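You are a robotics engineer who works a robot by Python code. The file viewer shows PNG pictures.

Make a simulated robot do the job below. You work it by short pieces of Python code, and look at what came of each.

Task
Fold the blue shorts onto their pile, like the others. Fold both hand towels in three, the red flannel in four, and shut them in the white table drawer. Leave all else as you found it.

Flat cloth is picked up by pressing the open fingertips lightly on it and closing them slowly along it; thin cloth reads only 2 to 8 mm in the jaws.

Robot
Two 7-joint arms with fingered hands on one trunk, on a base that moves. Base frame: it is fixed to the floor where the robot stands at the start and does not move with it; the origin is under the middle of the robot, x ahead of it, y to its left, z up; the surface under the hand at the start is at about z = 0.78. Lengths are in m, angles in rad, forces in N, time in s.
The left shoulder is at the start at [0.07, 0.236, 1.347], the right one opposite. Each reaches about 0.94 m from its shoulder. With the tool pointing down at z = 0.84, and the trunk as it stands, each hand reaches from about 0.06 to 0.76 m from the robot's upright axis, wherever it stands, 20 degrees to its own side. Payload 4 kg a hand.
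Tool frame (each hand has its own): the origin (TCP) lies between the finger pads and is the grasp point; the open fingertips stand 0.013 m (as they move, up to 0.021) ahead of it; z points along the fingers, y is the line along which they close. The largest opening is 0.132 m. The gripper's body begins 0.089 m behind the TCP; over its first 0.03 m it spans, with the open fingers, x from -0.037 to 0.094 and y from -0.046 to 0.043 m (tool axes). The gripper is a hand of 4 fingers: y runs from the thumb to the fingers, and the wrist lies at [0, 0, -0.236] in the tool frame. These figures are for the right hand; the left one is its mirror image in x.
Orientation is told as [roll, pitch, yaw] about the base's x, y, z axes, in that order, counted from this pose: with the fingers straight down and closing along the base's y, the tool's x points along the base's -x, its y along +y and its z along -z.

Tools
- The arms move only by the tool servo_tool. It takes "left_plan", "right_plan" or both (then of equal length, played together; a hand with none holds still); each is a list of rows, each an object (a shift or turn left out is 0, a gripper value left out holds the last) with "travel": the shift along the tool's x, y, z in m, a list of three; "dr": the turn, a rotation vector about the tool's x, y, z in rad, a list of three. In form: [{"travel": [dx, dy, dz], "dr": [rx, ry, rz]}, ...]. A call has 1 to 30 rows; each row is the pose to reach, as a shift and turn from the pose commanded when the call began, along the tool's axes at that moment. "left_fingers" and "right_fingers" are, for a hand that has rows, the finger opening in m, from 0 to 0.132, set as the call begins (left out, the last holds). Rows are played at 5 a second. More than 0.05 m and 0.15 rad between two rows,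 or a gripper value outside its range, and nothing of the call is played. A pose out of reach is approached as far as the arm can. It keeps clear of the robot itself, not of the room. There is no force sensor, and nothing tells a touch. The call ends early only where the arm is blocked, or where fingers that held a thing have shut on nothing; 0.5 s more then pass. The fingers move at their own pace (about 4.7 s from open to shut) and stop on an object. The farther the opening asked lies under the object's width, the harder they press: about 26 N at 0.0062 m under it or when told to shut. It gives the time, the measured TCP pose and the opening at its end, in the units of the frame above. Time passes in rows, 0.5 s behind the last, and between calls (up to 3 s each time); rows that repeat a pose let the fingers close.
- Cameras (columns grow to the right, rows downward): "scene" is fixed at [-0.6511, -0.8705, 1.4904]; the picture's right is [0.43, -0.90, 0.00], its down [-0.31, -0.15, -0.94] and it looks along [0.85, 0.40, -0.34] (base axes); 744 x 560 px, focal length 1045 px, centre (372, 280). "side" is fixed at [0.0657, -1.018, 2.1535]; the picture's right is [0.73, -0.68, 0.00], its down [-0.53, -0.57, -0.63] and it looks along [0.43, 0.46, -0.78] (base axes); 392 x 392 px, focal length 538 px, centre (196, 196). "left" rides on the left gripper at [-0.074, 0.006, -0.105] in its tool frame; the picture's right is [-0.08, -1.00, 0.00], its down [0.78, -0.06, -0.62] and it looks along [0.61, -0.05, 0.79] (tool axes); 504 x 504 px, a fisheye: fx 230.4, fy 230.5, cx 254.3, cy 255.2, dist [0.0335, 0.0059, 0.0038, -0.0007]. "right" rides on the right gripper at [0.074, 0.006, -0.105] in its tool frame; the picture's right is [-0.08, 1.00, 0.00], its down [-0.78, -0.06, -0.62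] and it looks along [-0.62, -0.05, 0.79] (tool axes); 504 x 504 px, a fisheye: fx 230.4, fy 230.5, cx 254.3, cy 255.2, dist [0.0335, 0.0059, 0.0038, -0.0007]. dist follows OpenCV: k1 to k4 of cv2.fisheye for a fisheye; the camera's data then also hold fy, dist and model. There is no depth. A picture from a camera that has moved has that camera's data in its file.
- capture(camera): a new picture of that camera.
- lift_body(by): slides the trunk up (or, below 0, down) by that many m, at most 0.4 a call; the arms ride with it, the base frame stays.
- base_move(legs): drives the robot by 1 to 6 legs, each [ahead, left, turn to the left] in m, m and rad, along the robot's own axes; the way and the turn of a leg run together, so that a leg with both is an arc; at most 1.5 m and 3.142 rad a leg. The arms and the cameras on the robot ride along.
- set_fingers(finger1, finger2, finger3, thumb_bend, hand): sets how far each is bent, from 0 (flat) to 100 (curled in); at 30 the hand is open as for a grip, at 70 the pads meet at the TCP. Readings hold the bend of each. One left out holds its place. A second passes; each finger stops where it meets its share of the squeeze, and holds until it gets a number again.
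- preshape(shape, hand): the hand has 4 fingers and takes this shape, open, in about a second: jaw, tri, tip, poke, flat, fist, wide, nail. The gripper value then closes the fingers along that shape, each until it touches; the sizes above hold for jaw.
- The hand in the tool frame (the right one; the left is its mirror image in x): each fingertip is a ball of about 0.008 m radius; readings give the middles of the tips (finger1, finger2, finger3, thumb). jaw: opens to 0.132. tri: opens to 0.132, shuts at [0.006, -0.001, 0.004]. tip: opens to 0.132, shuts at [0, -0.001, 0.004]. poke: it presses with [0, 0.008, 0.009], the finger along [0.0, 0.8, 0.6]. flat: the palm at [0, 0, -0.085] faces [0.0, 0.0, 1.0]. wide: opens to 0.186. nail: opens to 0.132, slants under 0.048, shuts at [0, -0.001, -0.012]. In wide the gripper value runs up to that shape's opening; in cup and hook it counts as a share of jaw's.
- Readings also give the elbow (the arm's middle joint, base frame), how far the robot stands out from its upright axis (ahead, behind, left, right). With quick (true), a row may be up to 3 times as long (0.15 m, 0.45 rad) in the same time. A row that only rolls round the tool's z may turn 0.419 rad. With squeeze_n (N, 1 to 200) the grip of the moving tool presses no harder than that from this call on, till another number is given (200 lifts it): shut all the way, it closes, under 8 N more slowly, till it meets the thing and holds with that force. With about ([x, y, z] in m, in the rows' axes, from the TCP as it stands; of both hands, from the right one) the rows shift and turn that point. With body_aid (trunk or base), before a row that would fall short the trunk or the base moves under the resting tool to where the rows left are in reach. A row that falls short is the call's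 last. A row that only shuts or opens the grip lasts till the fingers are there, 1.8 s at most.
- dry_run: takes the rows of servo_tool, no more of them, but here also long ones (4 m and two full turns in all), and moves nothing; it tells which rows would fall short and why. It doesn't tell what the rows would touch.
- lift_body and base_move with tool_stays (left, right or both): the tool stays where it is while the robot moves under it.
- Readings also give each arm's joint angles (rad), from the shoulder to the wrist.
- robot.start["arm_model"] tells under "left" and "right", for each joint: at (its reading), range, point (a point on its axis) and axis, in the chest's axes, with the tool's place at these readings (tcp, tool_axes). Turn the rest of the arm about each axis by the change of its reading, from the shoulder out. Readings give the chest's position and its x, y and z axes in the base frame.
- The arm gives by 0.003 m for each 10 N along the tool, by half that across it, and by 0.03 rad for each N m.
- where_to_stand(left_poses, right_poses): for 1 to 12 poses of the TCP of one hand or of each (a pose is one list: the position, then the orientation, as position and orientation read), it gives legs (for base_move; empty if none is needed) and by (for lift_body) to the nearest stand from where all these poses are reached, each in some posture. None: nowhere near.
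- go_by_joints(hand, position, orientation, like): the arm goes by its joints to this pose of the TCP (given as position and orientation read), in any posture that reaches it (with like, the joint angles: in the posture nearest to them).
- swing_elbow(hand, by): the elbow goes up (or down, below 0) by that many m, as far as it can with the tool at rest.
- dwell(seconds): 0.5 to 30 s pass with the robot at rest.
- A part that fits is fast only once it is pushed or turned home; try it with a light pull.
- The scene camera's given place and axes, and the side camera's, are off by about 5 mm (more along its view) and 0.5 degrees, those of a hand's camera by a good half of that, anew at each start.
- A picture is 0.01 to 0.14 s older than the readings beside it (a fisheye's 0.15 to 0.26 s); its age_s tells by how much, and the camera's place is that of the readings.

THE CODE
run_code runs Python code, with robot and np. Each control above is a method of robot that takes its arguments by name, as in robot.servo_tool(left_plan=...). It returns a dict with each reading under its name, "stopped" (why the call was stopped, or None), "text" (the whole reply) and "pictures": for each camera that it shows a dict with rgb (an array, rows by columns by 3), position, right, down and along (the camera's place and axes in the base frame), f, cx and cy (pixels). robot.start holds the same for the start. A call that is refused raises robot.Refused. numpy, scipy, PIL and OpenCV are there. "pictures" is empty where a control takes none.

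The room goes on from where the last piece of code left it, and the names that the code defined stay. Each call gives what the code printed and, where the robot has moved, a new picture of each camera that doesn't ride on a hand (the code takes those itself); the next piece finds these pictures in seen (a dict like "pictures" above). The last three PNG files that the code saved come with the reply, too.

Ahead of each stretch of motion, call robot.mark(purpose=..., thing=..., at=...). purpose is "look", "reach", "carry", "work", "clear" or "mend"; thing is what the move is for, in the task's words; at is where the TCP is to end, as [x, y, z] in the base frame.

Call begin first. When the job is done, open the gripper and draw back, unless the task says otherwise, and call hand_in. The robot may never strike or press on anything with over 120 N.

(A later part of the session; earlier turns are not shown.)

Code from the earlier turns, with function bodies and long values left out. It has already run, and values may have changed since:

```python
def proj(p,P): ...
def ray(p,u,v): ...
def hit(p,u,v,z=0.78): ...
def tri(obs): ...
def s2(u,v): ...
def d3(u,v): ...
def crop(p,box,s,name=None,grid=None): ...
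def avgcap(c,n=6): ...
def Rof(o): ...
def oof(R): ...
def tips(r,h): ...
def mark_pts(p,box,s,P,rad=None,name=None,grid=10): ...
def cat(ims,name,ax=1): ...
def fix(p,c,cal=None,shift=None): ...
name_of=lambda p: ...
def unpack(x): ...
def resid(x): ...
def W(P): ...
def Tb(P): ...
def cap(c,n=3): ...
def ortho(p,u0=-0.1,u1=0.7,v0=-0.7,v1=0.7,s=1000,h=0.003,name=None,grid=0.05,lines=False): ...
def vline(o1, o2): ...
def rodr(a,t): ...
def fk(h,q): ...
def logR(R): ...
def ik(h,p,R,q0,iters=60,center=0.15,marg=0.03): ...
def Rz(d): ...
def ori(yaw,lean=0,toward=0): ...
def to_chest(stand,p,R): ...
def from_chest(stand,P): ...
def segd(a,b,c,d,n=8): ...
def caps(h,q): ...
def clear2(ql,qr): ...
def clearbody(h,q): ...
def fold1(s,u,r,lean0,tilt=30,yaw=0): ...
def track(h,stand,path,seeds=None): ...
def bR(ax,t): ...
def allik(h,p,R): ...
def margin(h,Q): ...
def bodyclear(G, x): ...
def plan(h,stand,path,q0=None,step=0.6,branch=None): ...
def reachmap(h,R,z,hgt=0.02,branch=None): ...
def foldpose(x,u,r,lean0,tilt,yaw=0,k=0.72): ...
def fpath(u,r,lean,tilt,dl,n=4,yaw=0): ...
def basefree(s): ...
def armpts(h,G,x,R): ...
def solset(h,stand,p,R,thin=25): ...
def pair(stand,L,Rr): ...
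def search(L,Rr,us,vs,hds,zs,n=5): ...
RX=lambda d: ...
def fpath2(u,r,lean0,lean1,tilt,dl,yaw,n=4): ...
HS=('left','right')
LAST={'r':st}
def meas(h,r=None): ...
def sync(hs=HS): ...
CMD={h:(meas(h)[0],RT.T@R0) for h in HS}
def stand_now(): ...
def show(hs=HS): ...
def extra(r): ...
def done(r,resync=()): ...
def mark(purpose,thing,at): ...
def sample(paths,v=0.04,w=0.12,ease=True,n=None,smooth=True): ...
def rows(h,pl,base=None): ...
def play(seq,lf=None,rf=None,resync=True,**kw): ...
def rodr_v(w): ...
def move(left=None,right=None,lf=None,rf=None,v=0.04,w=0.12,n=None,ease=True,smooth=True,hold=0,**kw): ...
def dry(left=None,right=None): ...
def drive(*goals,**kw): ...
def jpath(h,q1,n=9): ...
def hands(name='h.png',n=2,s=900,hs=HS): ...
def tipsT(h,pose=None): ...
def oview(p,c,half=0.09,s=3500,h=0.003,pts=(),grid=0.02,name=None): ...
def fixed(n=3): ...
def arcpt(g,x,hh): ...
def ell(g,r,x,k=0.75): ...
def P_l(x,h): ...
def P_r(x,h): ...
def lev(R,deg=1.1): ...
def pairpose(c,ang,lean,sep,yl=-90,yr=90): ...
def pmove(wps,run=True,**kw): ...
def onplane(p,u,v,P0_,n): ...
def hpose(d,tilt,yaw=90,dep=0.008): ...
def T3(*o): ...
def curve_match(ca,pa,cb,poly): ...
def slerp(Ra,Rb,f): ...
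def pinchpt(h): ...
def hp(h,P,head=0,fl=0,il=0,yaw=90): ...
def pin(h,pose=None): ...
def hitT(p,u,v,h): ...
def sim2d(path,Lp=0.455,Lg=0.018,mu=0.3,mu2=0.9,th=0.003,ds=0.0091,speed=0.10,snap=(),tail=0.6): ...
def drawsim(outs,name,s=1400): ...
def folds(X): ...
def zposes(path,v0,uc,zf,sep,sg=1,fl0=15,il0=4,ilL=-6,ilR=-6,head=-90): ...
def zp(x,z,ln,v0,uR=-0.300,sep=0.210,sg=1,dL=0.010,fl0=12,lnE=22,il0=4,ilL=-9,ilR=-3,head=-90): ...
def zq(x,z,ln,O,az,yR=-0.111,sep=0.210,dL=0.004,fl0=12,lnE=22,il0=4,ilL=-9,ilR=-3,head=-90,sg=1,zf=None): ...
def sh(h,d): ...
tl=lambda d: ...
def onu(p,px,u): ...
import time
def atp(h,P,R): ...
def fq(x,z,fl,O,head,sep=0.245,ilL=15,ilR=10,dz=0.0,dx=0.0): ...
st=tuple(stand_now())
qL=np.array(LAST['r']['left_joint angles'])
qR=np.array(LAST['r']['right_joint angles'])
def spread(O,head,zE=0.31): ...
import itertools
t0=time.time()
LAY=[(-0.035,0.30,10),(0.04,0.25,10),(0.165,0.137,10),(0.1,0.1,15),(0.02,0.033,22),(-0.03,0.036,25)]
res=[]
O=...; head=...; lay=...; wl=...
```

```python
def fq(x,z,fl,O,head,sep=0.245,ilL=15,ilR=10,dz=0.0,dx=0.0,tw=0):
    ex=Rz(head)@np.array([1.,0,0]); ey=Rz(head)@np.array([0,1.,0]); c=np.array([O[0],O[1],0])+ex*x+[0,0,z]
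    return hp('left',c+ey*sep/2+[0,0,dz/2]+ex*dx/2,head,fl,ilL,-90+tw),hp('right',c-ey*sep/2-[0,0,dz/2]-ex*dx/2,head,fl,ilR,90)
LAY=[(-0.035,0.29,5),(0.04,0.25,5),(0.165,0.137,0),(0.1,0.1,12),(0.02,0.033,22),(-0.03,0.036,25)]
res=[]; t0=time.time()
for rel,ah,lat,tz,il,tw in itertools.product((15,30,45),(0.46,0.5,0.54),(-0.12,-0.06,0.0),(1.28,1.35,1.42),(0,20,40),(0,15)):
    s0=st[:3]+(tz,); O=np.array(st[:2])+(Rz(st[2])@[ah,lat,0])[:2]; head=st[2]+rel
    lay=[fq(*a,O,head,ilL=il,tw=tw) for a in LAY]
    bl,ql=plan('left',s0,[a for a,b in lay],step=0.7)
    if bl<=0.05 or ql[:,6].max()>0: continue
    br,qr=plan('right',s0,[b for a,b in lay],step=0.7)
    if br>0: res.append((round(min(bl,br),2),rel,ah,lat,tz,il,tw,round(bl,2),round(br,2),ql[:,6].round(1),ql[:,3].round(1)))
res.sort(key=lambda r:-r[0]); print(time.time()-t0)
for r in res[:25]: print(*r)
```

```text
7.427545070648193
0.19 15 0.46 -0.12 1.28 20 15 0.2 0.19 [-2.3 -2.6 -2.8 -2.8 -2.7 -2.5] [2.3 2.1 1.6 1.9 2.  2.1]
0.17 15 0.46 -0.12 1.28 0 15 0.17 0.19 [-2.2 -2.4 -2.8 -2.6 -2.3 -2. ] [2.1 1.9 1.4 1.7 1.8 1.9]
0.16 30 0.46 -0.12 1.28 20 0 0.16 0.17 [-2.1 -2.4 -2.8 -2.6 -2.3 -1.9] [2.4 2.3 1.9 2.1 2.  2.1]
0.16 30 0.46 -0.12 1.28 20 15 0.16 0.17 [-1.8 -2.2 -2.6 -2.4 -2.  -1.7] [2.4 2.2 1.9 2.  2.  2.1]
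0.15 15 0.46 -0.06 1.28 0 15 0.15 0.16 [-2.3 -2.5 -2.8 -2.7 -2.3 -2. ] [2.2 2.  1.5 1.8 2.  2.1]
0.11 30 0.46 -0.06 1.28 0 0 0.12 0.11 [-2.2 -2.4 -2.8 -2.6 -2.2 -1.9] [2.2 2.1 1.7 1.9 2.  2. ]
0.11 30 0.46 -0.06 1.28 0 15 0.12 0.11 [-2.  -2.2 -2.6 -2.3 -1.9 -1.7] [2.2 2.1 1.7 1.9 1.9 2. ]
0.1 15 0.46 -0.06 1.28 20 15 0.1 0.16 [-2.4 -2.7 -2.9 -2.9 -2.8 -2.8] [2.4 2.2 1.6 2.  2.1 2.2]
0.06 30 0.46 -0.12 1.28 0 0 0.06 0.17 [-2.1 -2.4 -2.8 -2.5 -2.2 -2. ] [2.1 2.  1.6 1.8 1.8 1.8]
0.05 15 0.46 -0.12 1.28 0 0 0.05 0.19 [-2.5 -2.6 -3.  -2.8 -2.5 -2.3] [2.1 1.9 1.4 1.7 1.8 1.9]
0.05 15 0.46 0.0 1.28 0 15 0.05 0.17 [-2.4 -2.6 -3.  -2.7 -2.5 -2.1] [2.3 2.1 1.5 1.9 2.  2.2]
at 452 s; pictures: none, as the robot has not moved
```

```python
_allik=allik
def allik(h,p,R):
    Q,G=_allik(h,p,R)
    if h=='left' and BR[0] and len(Q):
        k=(Q[:,6]<-0.9)&(Q[:,2]<-1.0); return Q[k],G[k]
    return Q,G
BR=[True]
res=[]; t0=time.time()
for rel,ah,lat,tz,il,tw in itertools.product((15,30,45),(0.44,0.48,0.52),(-0.12,-0.06,0.0),(1.28,1.35,1.42),(0,15,30),(0,15)):
    s0=st[:3]+(tz,); O=np.array(st[:2])+(Rz(st[2])@[ah,lat,0])[:2]; head=st[2]+rel
    lay=[fq(*a,O,head,ilL=il,tw=tw) for a in LAY]
    bl,ql=plan('left',s0,[a for a,b in lay],step=0.7)
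    if bl<=0.05: continue
    br,qr=plan('right',s0,[b for a,b in lay],step=0.7)
    if br>0: res.append((round(min(bl,br),2),rel,ah,lat,tz,il,tw,round(bl,2),round(br,2),ql[:,6].round(1),ql[:,3].round(1)))
res.sort(key=lambda r:-r[0]); print(time.time()-t0)
for r in res[:14]: print(*r)
print()
for r in [r for r in res if r[4]==1.35][:12]: print(*r)
```

```text
7.002002477645874
0.2 15 0.44 -0.12 1.28 15 15 0.2 0.28 [-2.2 -2.4 -2.8 -2.7 -2.6 -2.2] [2.3 2.1 1.6 1.9 2.  2.1]
0.17 15 0.44 -0.06 1.28 0 15 0.17 0.29 [-2.3 -2.5 -2.8 -2.6 -2.2 -1.9] [2.3 2.1 1.6 1.9 2.  2.1]
0.16 15 0.44 -0.12 1.28 0 15 0.16 0.28 [-2.2 -2.4 -2.8 -2.6 -2.2 -2. ] [2.1 2.  1.5 1.8 1.9 1.9]
0.15 15 0.44 -0.12 1.35 0 15 0.19 0.15 [-2.2 -2.4 -2.8 -2.6 -2.3 -2.1] [2.1 1.9 1.4 1.6 1.7 1.8]
0.15 15 0.44 -0.12 1.35 15 15 0.17 0.15 [-2.2 -2.5 -2.8 -2.7 -2.7 -2.6] [2.3 2.1 1.6 1.8 1.9 1.9]
0.13 30 0.44 -0.12 1.35 15 0 0.16 0.13 [-2.  -2.4 -2.8 -2.6 -2.4 -2. ] [2.3 2.2 1.8 1.9 1.9 1.8]
0.13 30 0.44 -0.12 1.35 15 15 0.16 0.13 [-1.8 -2.1 -2.6 -2.4 -2.1 -1.8] [2.3 2.2 1.8 1.9 1.9 1.9]
0.12 15 0.48 -0.12 1.28 0 15 0.15 0.12 [-2.3 -2.5 -2.8 -2.6 -2.3 -2.1] [2.  1.8 1.3 1.6 1.8 1.9]
0.12 15 0.48 -0.12 1.28 15 15 0.18 0.12 [-2.3 -2.6 -2.8 -2.8 -2.6 -2.4] [2.2 2.  1.5 1.8 1.9 2. ]
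0.12 30 0.44 -0.06 1.28 0 15 0.12 0.22 [-1.9 -2.1 -2.6 -2.3 -1.8 -1.6] [2.3 2.2 1.7 2.  2.  2. ]
0.11 15 0.44 -0.06 1.35 0 15 0.15 0.11 [-2.2 -2.5 -2.8 -2.7 -2.4 -2.1] [2.3 2.  1.5 1.7 1.8 1.9]
0.1 15 0.44 -0.06 1.28 15 15 0.1 0.29 [-2.3 -2.6 -2.8 -2.8 -2.7 -2.4] [2.4 2.2 1.7 2.  2.1 2.2]
0.1 15 0.44 -0.06 1.35 15 15 0.1 0.11 [-2.4 -2.7 -2.9 -2.8 -2.8 -2.7] [2.4 2.2 1.6 1.9 2.  2.1]
0.1 15 0.44 0.0 1.28 0 15 0.1 0.23 [-2.4 -2.6 -2.9 -2.7 -2.4 -2. ] [2.4 2.2 1.6 1.9 2.1 2.2]

0.15 15 0.44 -0.12 1.35 0 15 0.19 0.15 [-2.2 -2.4 -2.8 -2.6 -2.3 -2.1] [2.1 1.9 1.4 1.6 1.7 1.8]
0.15 15 0.44 -0.12 1.35 15 15 0.17 0.15 [-2.2 -2.5 -2.8 -2.7 -2.7 -2.6] [2.3 2.1 1.6 1.8 1.9 1.9]
0.13 30 0.44 -0.12 1.35 15 0 0.16 0.13 [-2.  -2.4 -2.8 -2.6 -2.4 -2. ] [2.3 2.2 1.8 1.9 1.9 1.8]
0.13 30 0.44 -0.12 1.35 15 15 0.16 0.13 [-1.8 -2.1 -2.6 -2.4 -2.1 -1.8] [2.3 2.2 1.8 1.9 1.9 1.9]
0.11 15 0.44 -0.06 1.35 0 15 0.15 0.11 [-2.2 -2.5 -2.8 -2.7 -2.4 -2.1] [2.3 2.  1.5 1.7 1.8 1.9]
0.1 15 0.44 -0.06 1.35 15 15 0.1 0.11 [-2.4 -2.7 -2.9 -2.8 -2.8 -2.7] [2.4 2.2 1.6 1.9 2.  2.1]
0.06 30 0.44 -0.12 1.35 0 0 0.06 0.13 [-2.1 -2.3 -2.8 -2.5 -2.2 -2.1] [2.1 2.  1.6 1.7 1.7 1.6]
0.06 30 0.44 -0.12 1.35 0 15 0.06 0.13 [-1.8 -2.  -2.6 -2.3 -2.  -1.8] [2.1 2.  1.6 1.7 1.7 1.6]
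0.05 15 0.44 -0.12 1.35 0 0 0.05 0.15 [-2.4 -2.6 -3.  -2.8 -2.6 -2.4] [2.1 1.9 1.4 1.7 1.7 1.8]
at 452 s; pictures: none, as the robot has not moved
```

```python
O=np.array([0.325,-0.065]); head=15; KW=dict(ilL=10,ilR=8,tw=12)
def spread(O,head,zE=0.31):
    LE,RE=fq(-0.035,zE,5,O,head,0.244,12,10,tw=12); AE=pin('left',LE); A0=pin('left'); D0=pin('right'); az0=np.degrees(np.arctan2(*(D0-A0)[[1,0]]))
    wl=[];wr=[]
    for f,th,zf in [(0.2,35,0.06),(0.45,55,0.2),(0.74,74,0.52)]:
        a=A0+(AE-A0)*f; a[2]=A0[2]+(AE[2]-A0[2])*zf; az=az0+(head-90-az0)*f
        d=a+0.241*np.r_[np.sin(np.radians(th))*(Rz(az)@[1,0,0])[:2],-np.cos(np.radians(th))]
        wl.append(atp('left',a,slerp(CMD['left'][1],LE[1],min(1,f*1.15)))); wr.append(atp('right',d,slerp(CMD['right'][1],RE[1],f)))
    return wl+[LE],wr+[RE]
wl,wr=spread(O,head,0.31)
lay=[fq(*a,O,head,**KW) for a in LAY]
print([p.round(3) for p,R in wl],[p.round(3) for p,R in wr])
r=dry(left=wl+[a for a,b in lay],right=wr+[b for a,b in lay])
```

```text
[array([0.426, 0.011, 0.45 ]), array([0.375, 0.022, 0.429]), array([0.315, 0.034, 0.383]), array([0.261, 0.045, 0.314])] [array([ 0.457, -0.128,  0.251]), array([ 0.42 , -0.174,  0.29 ]), array([ 0.37 , -0.193,  0.316]), array([ 0.322, -0.193,  0.313])]
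NOTE: every row is in reach | left fingertips at the last pose, as now bent (base frame): [[0.75, -0.051, 0.83], [0.724, -0.045, 0.82], [0.723, -0.016, 0.818], [0.713, -0.056, 0.812]] | right fingertips at the last pose, as now bent (base frame): [[0.839, -0.289, 0.802], [0.838, -0.263, 0.812], [0.813, -0.252, 0.807], [0.852, -0.254, 0.82]]
at 452 s; pictures: scene, side
```

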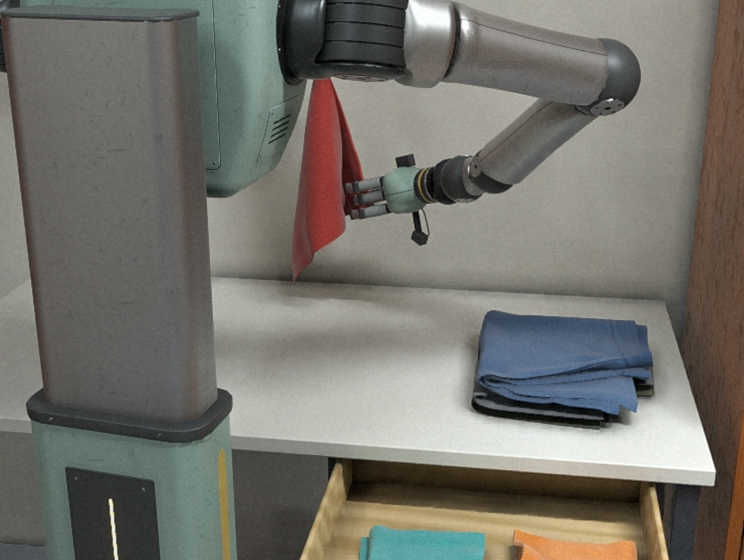

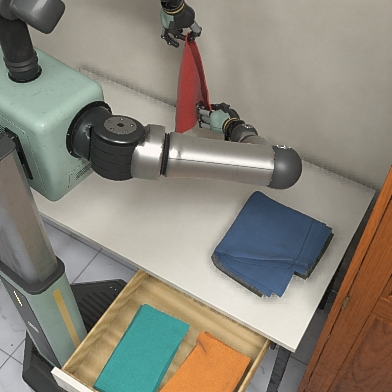

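```python
wl,wr=spread(O,head,0.335)
r=dry(left=wl,right=wr); ok='every row is in reach' in (r if isinstance(r,str) else r['text']); print(ok)
if ok:
    mark('work','red flannel',wr[-1][0])
    move(left=wl,right=wr,v=0.02,w=0.09,hold=3); show()
    for h in HS:
        t=np.array(LAST['r'][h+'_fingertips']); print(np.linalg.norm(t[1]-t[3]))
```

```text
NOTE: every row is in reach | left fingertips at the last pose, as now bent (base frame): [[0.748, -0.052, 1.12], [0.72, -0.047, 1.116], [0.718, -0.019, 1.108], [0.707, -0.059, 1.114]] | right fingertips at the last pose, as now bent (base frame): [[0.83, -0.293, 1.108], [0.832, -0.265, 1.114], [0.806, -0.254, 1.116], [0.848, -0.256, 1.116]]
True
NOTE: left joints allow a turn about the tool's z of: [0.873, -5.061] | right joints allow a turn about the tool's z of: [3.665, -2.269]
left p [0.2621 0.045  0.3388] err [ 0.0003 -0.      0.    ] aerr 0.003 w 0.0276 q [ 2.28  0.3  -1.96  2.39 -0.91  0.12 -2.04] elb [0.27 0.34 0.78]
right p [ 0.3211 -0.1918  0.3389] err [-0.0001  0.0002  0.0001] aerr 0.001 w 0.0274 q [ 2.26  0.9  -2.19  2.15 -1.1   0.37 -0.74] elb [ 0.09 -0.44  0.71]
stand [-0.103  0.08  -7.619  1.351] t 456.3
0.018049930747789593
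0.018427425213523457
at 456 s; pictures: scene, side
```

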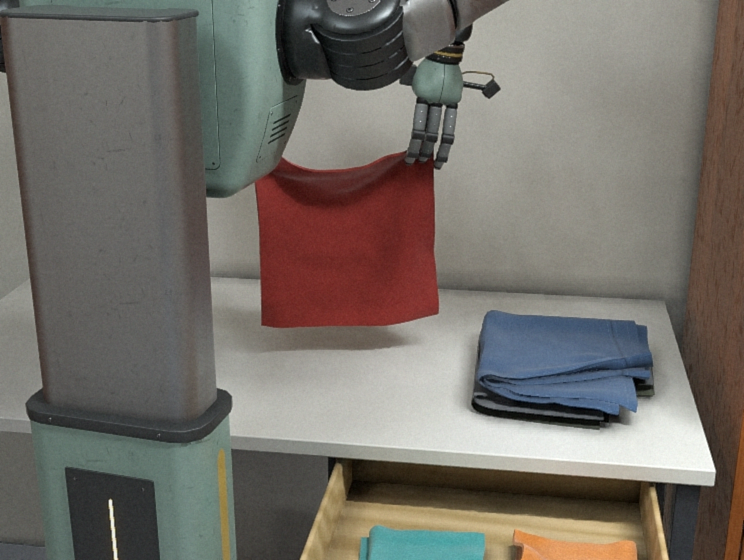

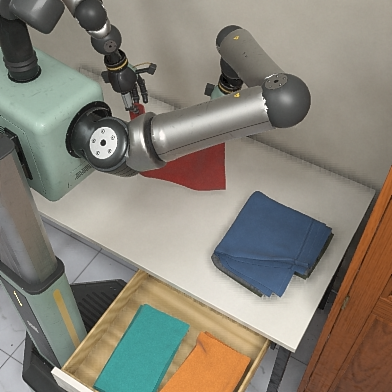

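```python
A={c:cap(c,2) for c in ['scene','side','left','right']}
cat([crop(A['scene'],(230,110,480,350),4,grid=20),crop(A['side'],(120,90,260,240),6,grid=10)],'a.png')
cat([crop(A['left'],(100,60,420,400),2,grid=20),crop(A['right'],(100,60,420,400),2,grid=20)],'b.png')
```

```text
at 459 s; pictures: a.png, b.png
```

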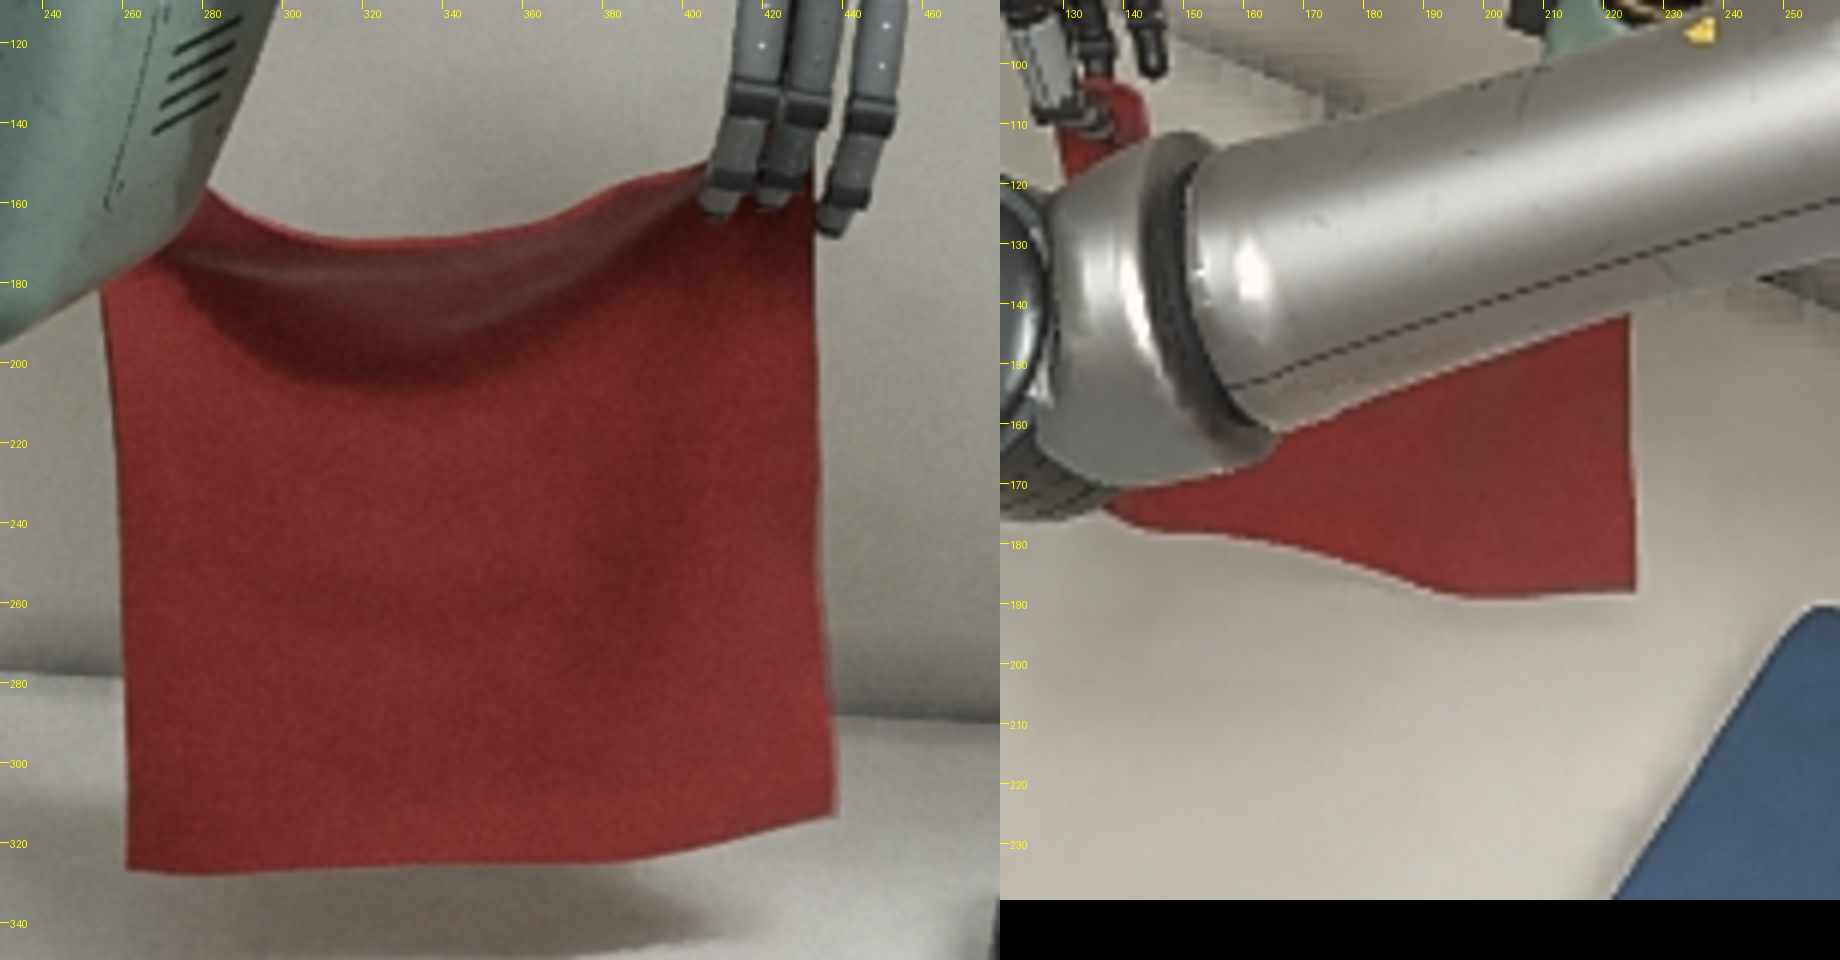

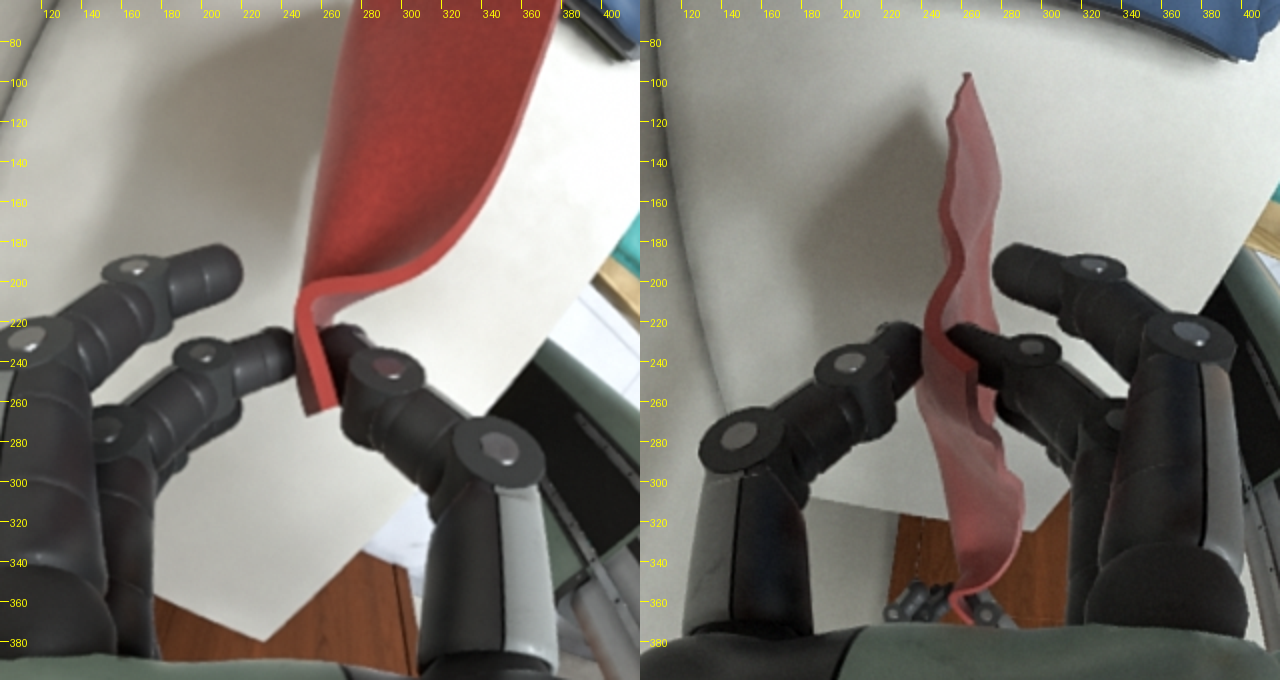

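```python
BRc,res=T3(('scene',438.5,313.5),('side',225.5,188),('right',263,96)); print(BRc,res,pin('right'))
H=curve_match('side',[(225.5,188),(210,188.5),(197,189),(180,183.5),(160,179),(143,177.5),(137,174)],'scene',[(438.5,313.5),(410,319),(385,324.5),(340,325),(300,327),(278,328),(261,327)]); print(H)
ex=Rz(head)@np.array([1.,0,0]); ey=Rz(head)@np.array([0,1.,0])
print(np.c_[(H[:,:2]-O)@ex[:2],(H[:,:2]-O)@ey[:2],H[:,2]].round(3))
def onplane(c,px,x):
    p=A[c]; o=Tb(p['position']); d=Tb(p['position']+ray(p,*px))-o; t=(x-(o[:2]-O)@ex[:2])/(d@ex); X=o+t*d; return np.r_[x,(X[:2]-O)@ey[:2],X[2]].round(3)
for px in [(261,327),(255,182),(433,150),(438.5,313.5)]: print(px,onplane('scene',px,-0.035))
print(proj(A['scene'],W(pin('left'))),proj(A['scene'],W(pin('right'))))
print('top',curve_match('scene',[(281,156),(300,166),(325,169),(360,164),(385,155),(405,150)],'right',[(264,242),(264,270),(277,283),(279,297),(290,303),(291,325),(280,350),(258,357)]))
```

```text
[ 0.332 -0.222  0.071] [0.0016 0.0024 0.0013] [ 0.3225 -0.1914  0.3353]
[[ 0.338 -0.219  0.066  0.   ]
 [ 0.313 -0.177  0.064  0.   ]
 [ 0.292 -0.141  0.061  0.   ]
 [ 0.285 -0.083  0.059  0.   ]
 [ 0.268 -0.017  0.059  0.   ]
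 [ 0.242  0.03   0.064  0.   ]
 [ 0.245  0.055  0.062  0.   ]]
[[-0.027 -0.152  0.066]
 [-0.041 -0.105  0.064]
 [-0.052 -0.065  0.061]
 [-0.043 -0.007  0.059]
 [-0.043  0.061  0.059]
 [-0.056  0.113  0.064]
 [-0.046  0.137  0.062]]
(261, 327) [-0.035  0.14   0.058]
(255, 182) [-0.035  0.141  0.302]
(433, 150) [-0.035 -0.138  0.346]
(438.5, 313.5) [-0.035 -0.153  0.07 ]
[266.984 160.51 ] [422.7638 156.8313]
top [[ 0.271  0.024  0.34   0.   ]
 [ 0.248 -0.011  0.332  0.   ]
 [ 0.252 -0.049  0.327  0.   ]
 [ 0.267 -0.101  0.333  0.   ]
 [ 0.279 -0.138  0.346  0.   ]
 [ 0.297 -0.166  0.351  0.   ]]
at 459 s; pictures: none, as the robot has not moved
```

```python
outs=[]
for xf,zf_,xe,Lg,mu in [(0.165,0.14,0.025,0.018,0.5),(0.15,0.15,0.025,0.018,0.5),(0.175,0.13,0.025,0.018,0.5),(0.165,0.14,0.025,0.022,0.4)]:
    path=[(-0.035,0.29,0),(0.035,0.266,0),(0.075,0.235,0),(xf,zf_,3),(xf-0.035,zf_-0.012,-5),(0.08,0.095,-14),(0.045,0.06,-19),(xe,0.033,-22)]
    o=sim2d(path,Lp=0.272,Lg=Lg,mu=mu,speed=0.08); outs.append(o); print(xf,zf_,xe,Lg,[round(X[-1,0],3) for X in o],folds(o[-1]))
drawsim(outs,'a.png')
```

```text
0.165 0.14 0.025 0.018 [0.01, 0.01, 0.011, 0.011, 0.01, 0.01, 0.01, 0.01] ('free 0.010', [0.141], 'pinch 0.025', 'h 0.017')
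0.15 0.15 0.025 0.018 [0.01, 0.01, 0.01, 0.01, 0.01, 0.01, 0.01, 0.01] ('free 0.010', [0.141], 'pinch 0.025', 'h 0.016')
0.175 0.13 0.025 0.018 [0.01, 0.01, 0.011, 0.011, 0.01, 0.01, 0.01, 0.01] ('free 0.010', [0.141], 'pinch 0.025', 'h 0.017')
0.165 0.14 0.025 0.022 [0.01, 0.01, 0.011, 0.01, 0.01, 0.01, 0.01, 0.01] ('free 0.010', [0.14], 'pinch 0.025', 'h 0.021')
at 459 s; pictures: a.png
```

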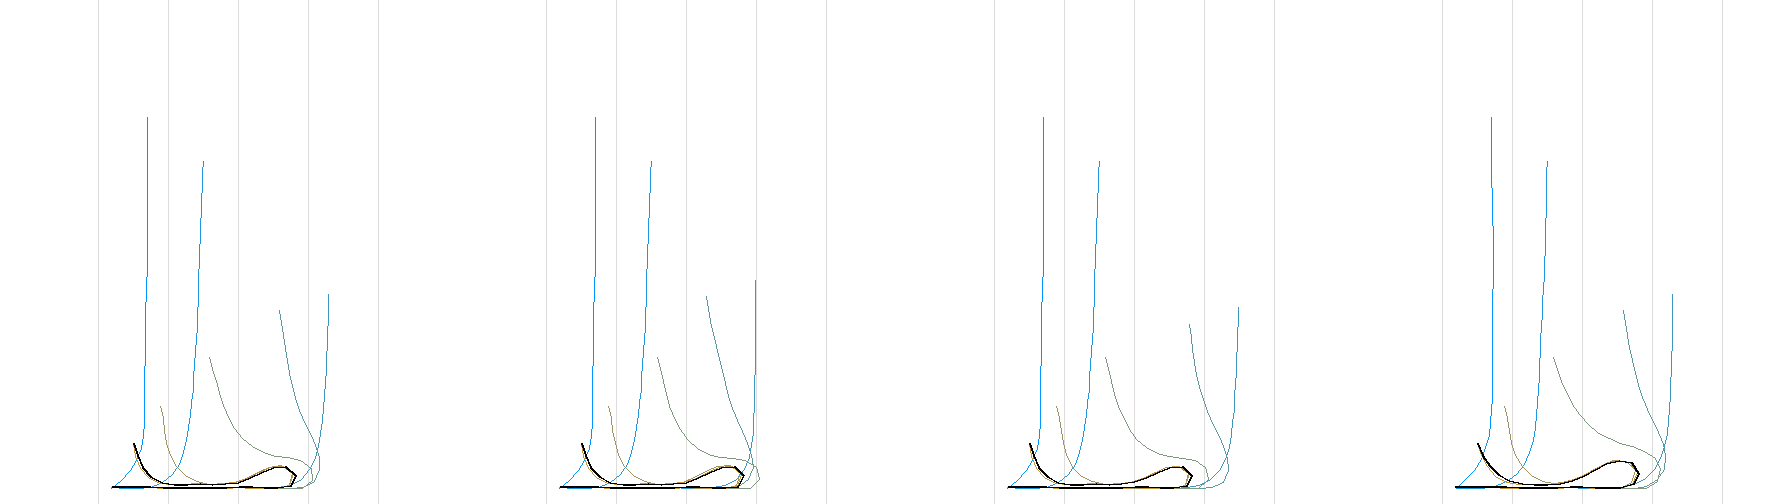

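```python
KW=dict(sep=0.254,ilL=10,ilR=8,tw=12,dz=0.003)
p1=[fq(-0.04,0.287,4,O,head,**KW)]
p2=[fq(0.0,0.274,3,O,head,**KW),fq(0.045,0.261,2,O,head,**KW)]
p3=[fq(0.085,0.225,1,O,head,**KW),fq(0.155,0.15,0,O,head,**KW)]
al=p1+p2+p3
r=dry(left=[a for a,b in al],right=[b for a,b in al]); ok='every row is in reach' in (r if isinstance(r,str) else r['text']); print(ok)
def both(P,**k): return move(left=[a for a,b in P],right=[b for a,b in P],**k)
if ok:
    mark('work','red flannel',p3[-1][1][0])
    sq=[sample({'left':[a for a,b in p1],'right':[b for a,b in p1]},v=0.012)]
    keep=dict(CMD)
    CMD['left'],CMD['right']=p1[-1]; sq.append(sample({'left':[a for a,b in p2],'right':[b for a,b in p2]},v=0.007,ease=False))
    CMD['left'],CMD['right']=p2[-1]; sq.append(sample({'left':[a for a,b in p3],'right':[b for a,b in p3]},v=0.016))
    CMD.update(keep)
    seq={h:sum([s[h] for s in sq],[]) for h in HS}; print(len(seq['left']))
    play(seq); show()
    A={c:cap(c,2) for c in ['scene','side','left','right']}
    cat([crop(A['scene'],(230,190,480,380),4,grid=20),crop(A['side'],(120,90,260,240),6,grid=10)],'a.png')
    cat([crop(A['left'],(0,0,504,504),1),crop(A['right'],(0,0,504,504),1),ortho(A['scene'],0.22,0.56,-0.28,0.16,1500)],'b.png')
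```

```text
NOTE: every row is in reach | left fingertips at the last pose, as now bent (base frame): [[0.907, 0.051, 0.933], [0.879, 0.056, 0.932], [0.876, 0.084, 0.924], [0.866, 0.044, 0.931]] | right fingertips at the last pose, as now bent (base frame): [[0.995, -0.199, 0.924], [0.997, -0.171, 0.929], [0.972, -0.16, 0.93], [1.013, -0.161, 0.928]]
True
32
NOTE: left joints allow a turn about the tool's z of: [0.698, -5.411] | right joints allow a turn about the tool's z of: [3.84, -2.269]
NOTE: left joints allow a turn about the tool's z of: [0.349, -6.109] | right joints allow a turn about the tool's z of: [4.363, -2.094]
left p [0.4442 0.0993 0.1549] err [ 0.0001  0.0001 -0.    ] aerr 0.003 w 0.0276 q [ 1.84  0.36 -2.34  1.74 -0.7   0.11 -2.74] elb [0.34 0.36 0.64]
right p [ 0.5074 -0.1489  0.1518] err [ 0.0002 -0.0003 -0.0001] aerr 0.003 w 0.0274 q [ 1.66  0.3  -2.19  1.15 -0.98  0.43 -1.03] elb [ 0.26 -0.28  0.58]
stand [-0.103  0.08  -7.619  1.351] t 466.9
at 468 s; pictures: scene, side, a.png, b.png
```

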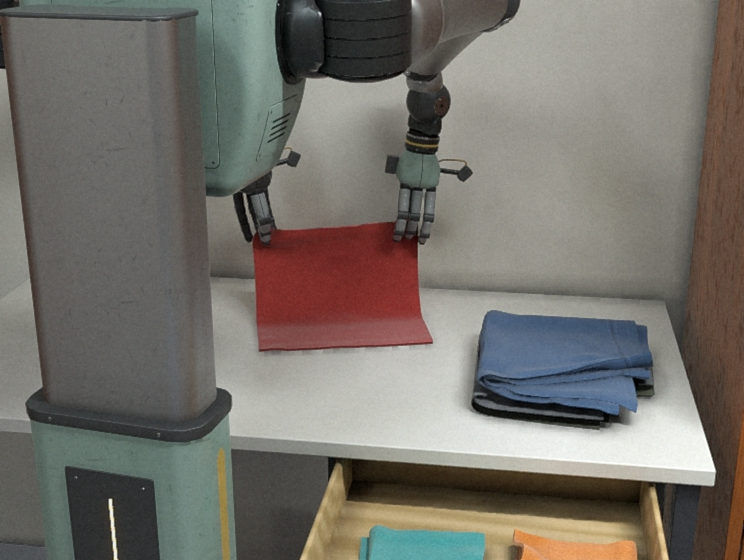

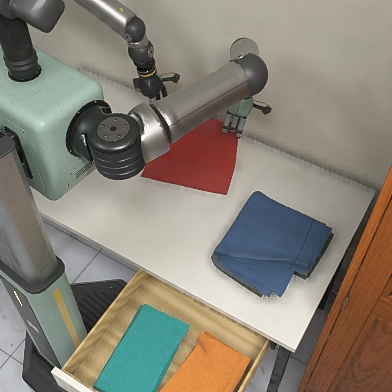

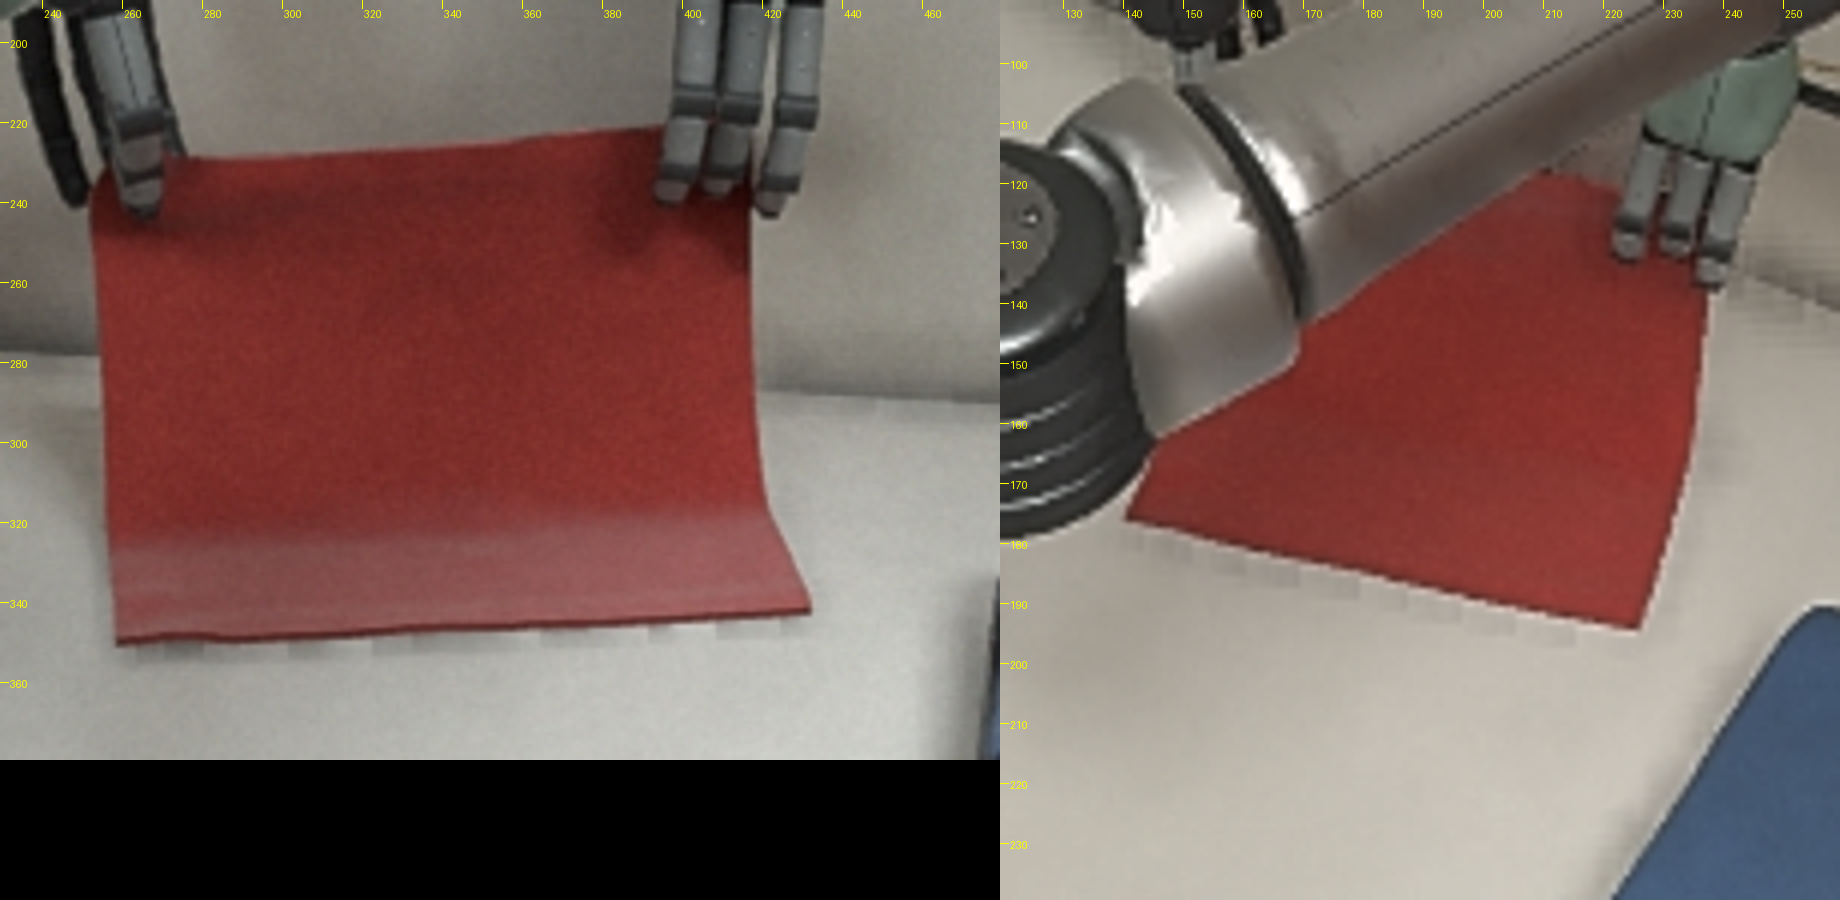

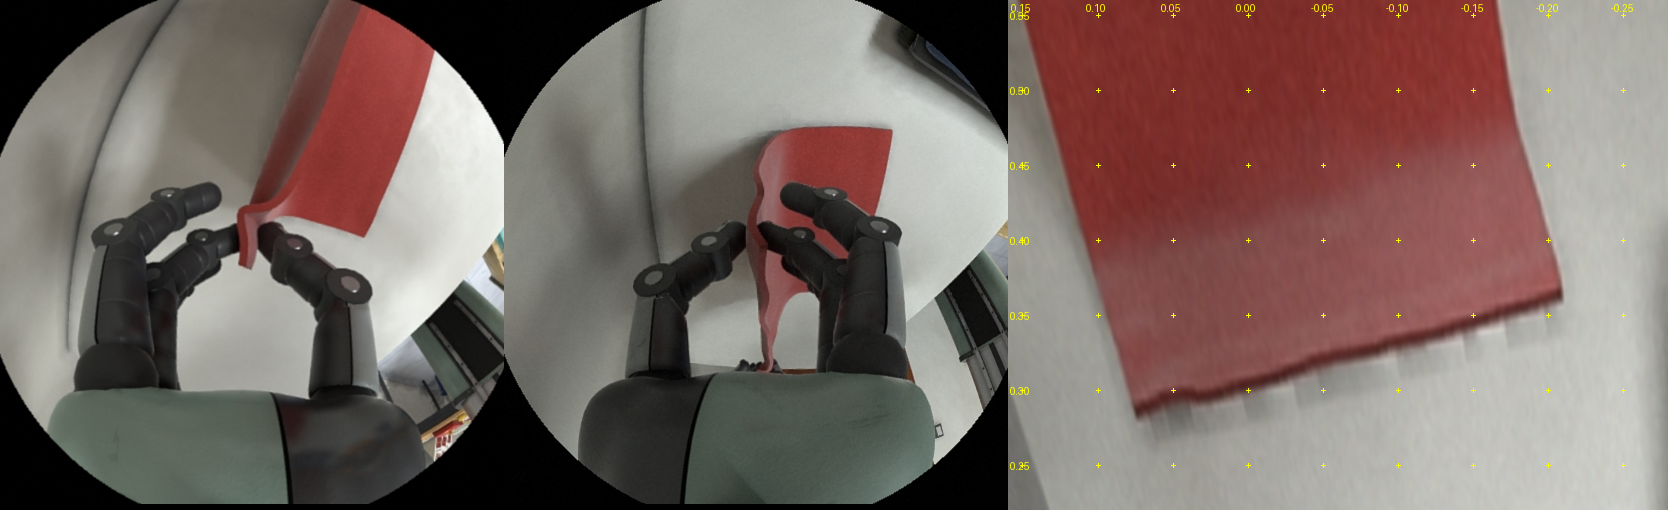

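```python
def loc(X): X=np.array(X); return np.r_[(X[:2]-O)@ex[:2],(X[:2]-O)@ey[:2],X[2]].round(3)
for nm,obs in [('L',[('scene',258.5,349),('side',140.3,175.7),('left',364,237)]),('R',[('scene',432,341),('side',226,194),('right',388.5,129.5)])]:
    print(nm,[loc(hitT(A[c],u,v,0.003)) for c,u,v in obs],loc(T3(*obs)[0]))
cat([crop(A['left'],(200,170,400,300),5,grid=10),crop(A['right'],(200,100,420,320),4,grid=10)],'a.png')
```

```text
L [array([0.003, 0.146, 0.003]), array([-0.003,  0.147,  0.003]), array([-0.018,  0.146,  0.003])] [-0.011  0.144  0.011]
R [array([ 0.005, -0.15 ,  0.003]), array([ 0.   , -0.149,  0.003]), array([-0.004, -0.15 ,  0.003])] [-0.002 -0.15   0.006]
at 468 s; pictures: a.png
```

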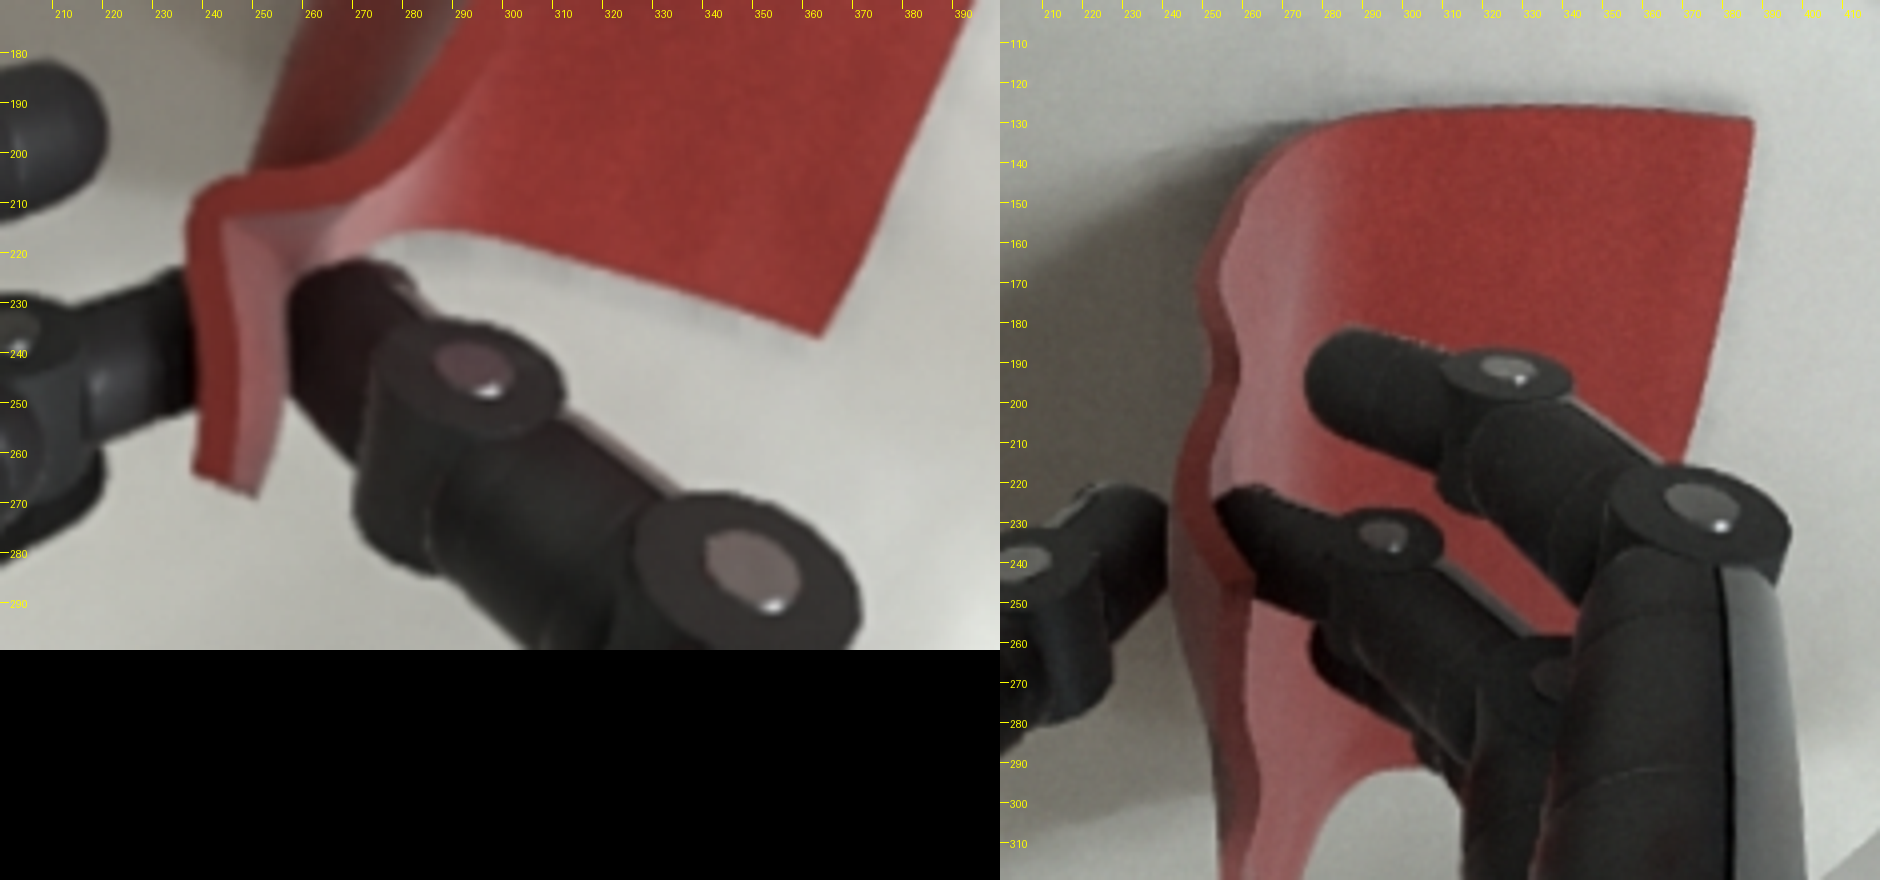

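```python
O2=O+ey[:2]*(-0.003)
K=lambda f:dict(sep=0.254+0.004*f,ilL=10-4*f,ilR=8-4*f,tw=12-6*f,dz=0.003*(1-f),dx=-0.01*f)
p4=[fq(0.12,0.132,6,O2,head,**K(0.2)),fq(0.082,0.098,14,O2,head,**K(0.5)),fq(0.05,0.06,21,O2,head,**K(0.8)),fq(0.031,0.032,25,O2,head,**K(1))]
p5=[fq(-0.02,0.038,28,O2,head,**K(1)),fq(-0.04,0.09,22,O2,head,**K(1))]
al=p4+p5
r=dry(left=[a for a,b in al],right=[b for a,b in al]); ok='every row is in reach' in (r if isinstance(r,str) else r['text']); print(ok)
if ok:
    mark('work','red flannel',p4[-1][1][0])
    both(p4,v=0.014); show()
    A={c:cap(c,2) for c in ['scene','side','left','right']}
    cat([crop(A['scene'],(230,250,480,380),4,grid=20),crop(A['side'],(120,120,260,220),6,grid=10)],'a.png')
    cat([crop(A['left'],(100,20,420,340),3),crop(A['right'],(100,60,420,380),3)],'b.png')
```

```text
NOTE: every row is in reach | left fingertips at the last pose, as now bent (base frame): [[0.735, -0.06, 0.881], [0.709, -0.051, 0.874], [0.709, -0.022, 0.874], [0.696, -0.061, 0.866]] | right fingertips at the last pose, as now bent (base frame): [[0.839, -0.301, 0.858], [0.838, -0.274, 0.867], [0.814, -0.262, 0.861], [0.853, -0.265, 0.873]]
True
NOTE: left joints allow a turn about the tool's z of: [0.873, -5.585] | right joints allow a turn about the tool's z of: [5.934, -1.92]
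left p [0.3174 0.0622 0.036 ] err [-0.0001 -0.0005 -0.    ] aerr 0.002 w 0.0276 q [ 1.4   0.   -2.27  1.85 -1.14 -0.76 -2.33] elb [0.33 0.24 0.49]
right p [ 0.3916 -0.184   0.0352] err [ 0.     -0.0001  0.0001] aerr 0.001 w 0.0276 q [ 1.36  0.83 -2.15  1.8  -0.42 -0.42 -1.24] elb [ 0.15 -0.43  0.5 ]
stand [-0.103  0.08  -7.619  1.35 ] t 470.9
at 471 s; pictures: scene, side, a.png, b.png
```

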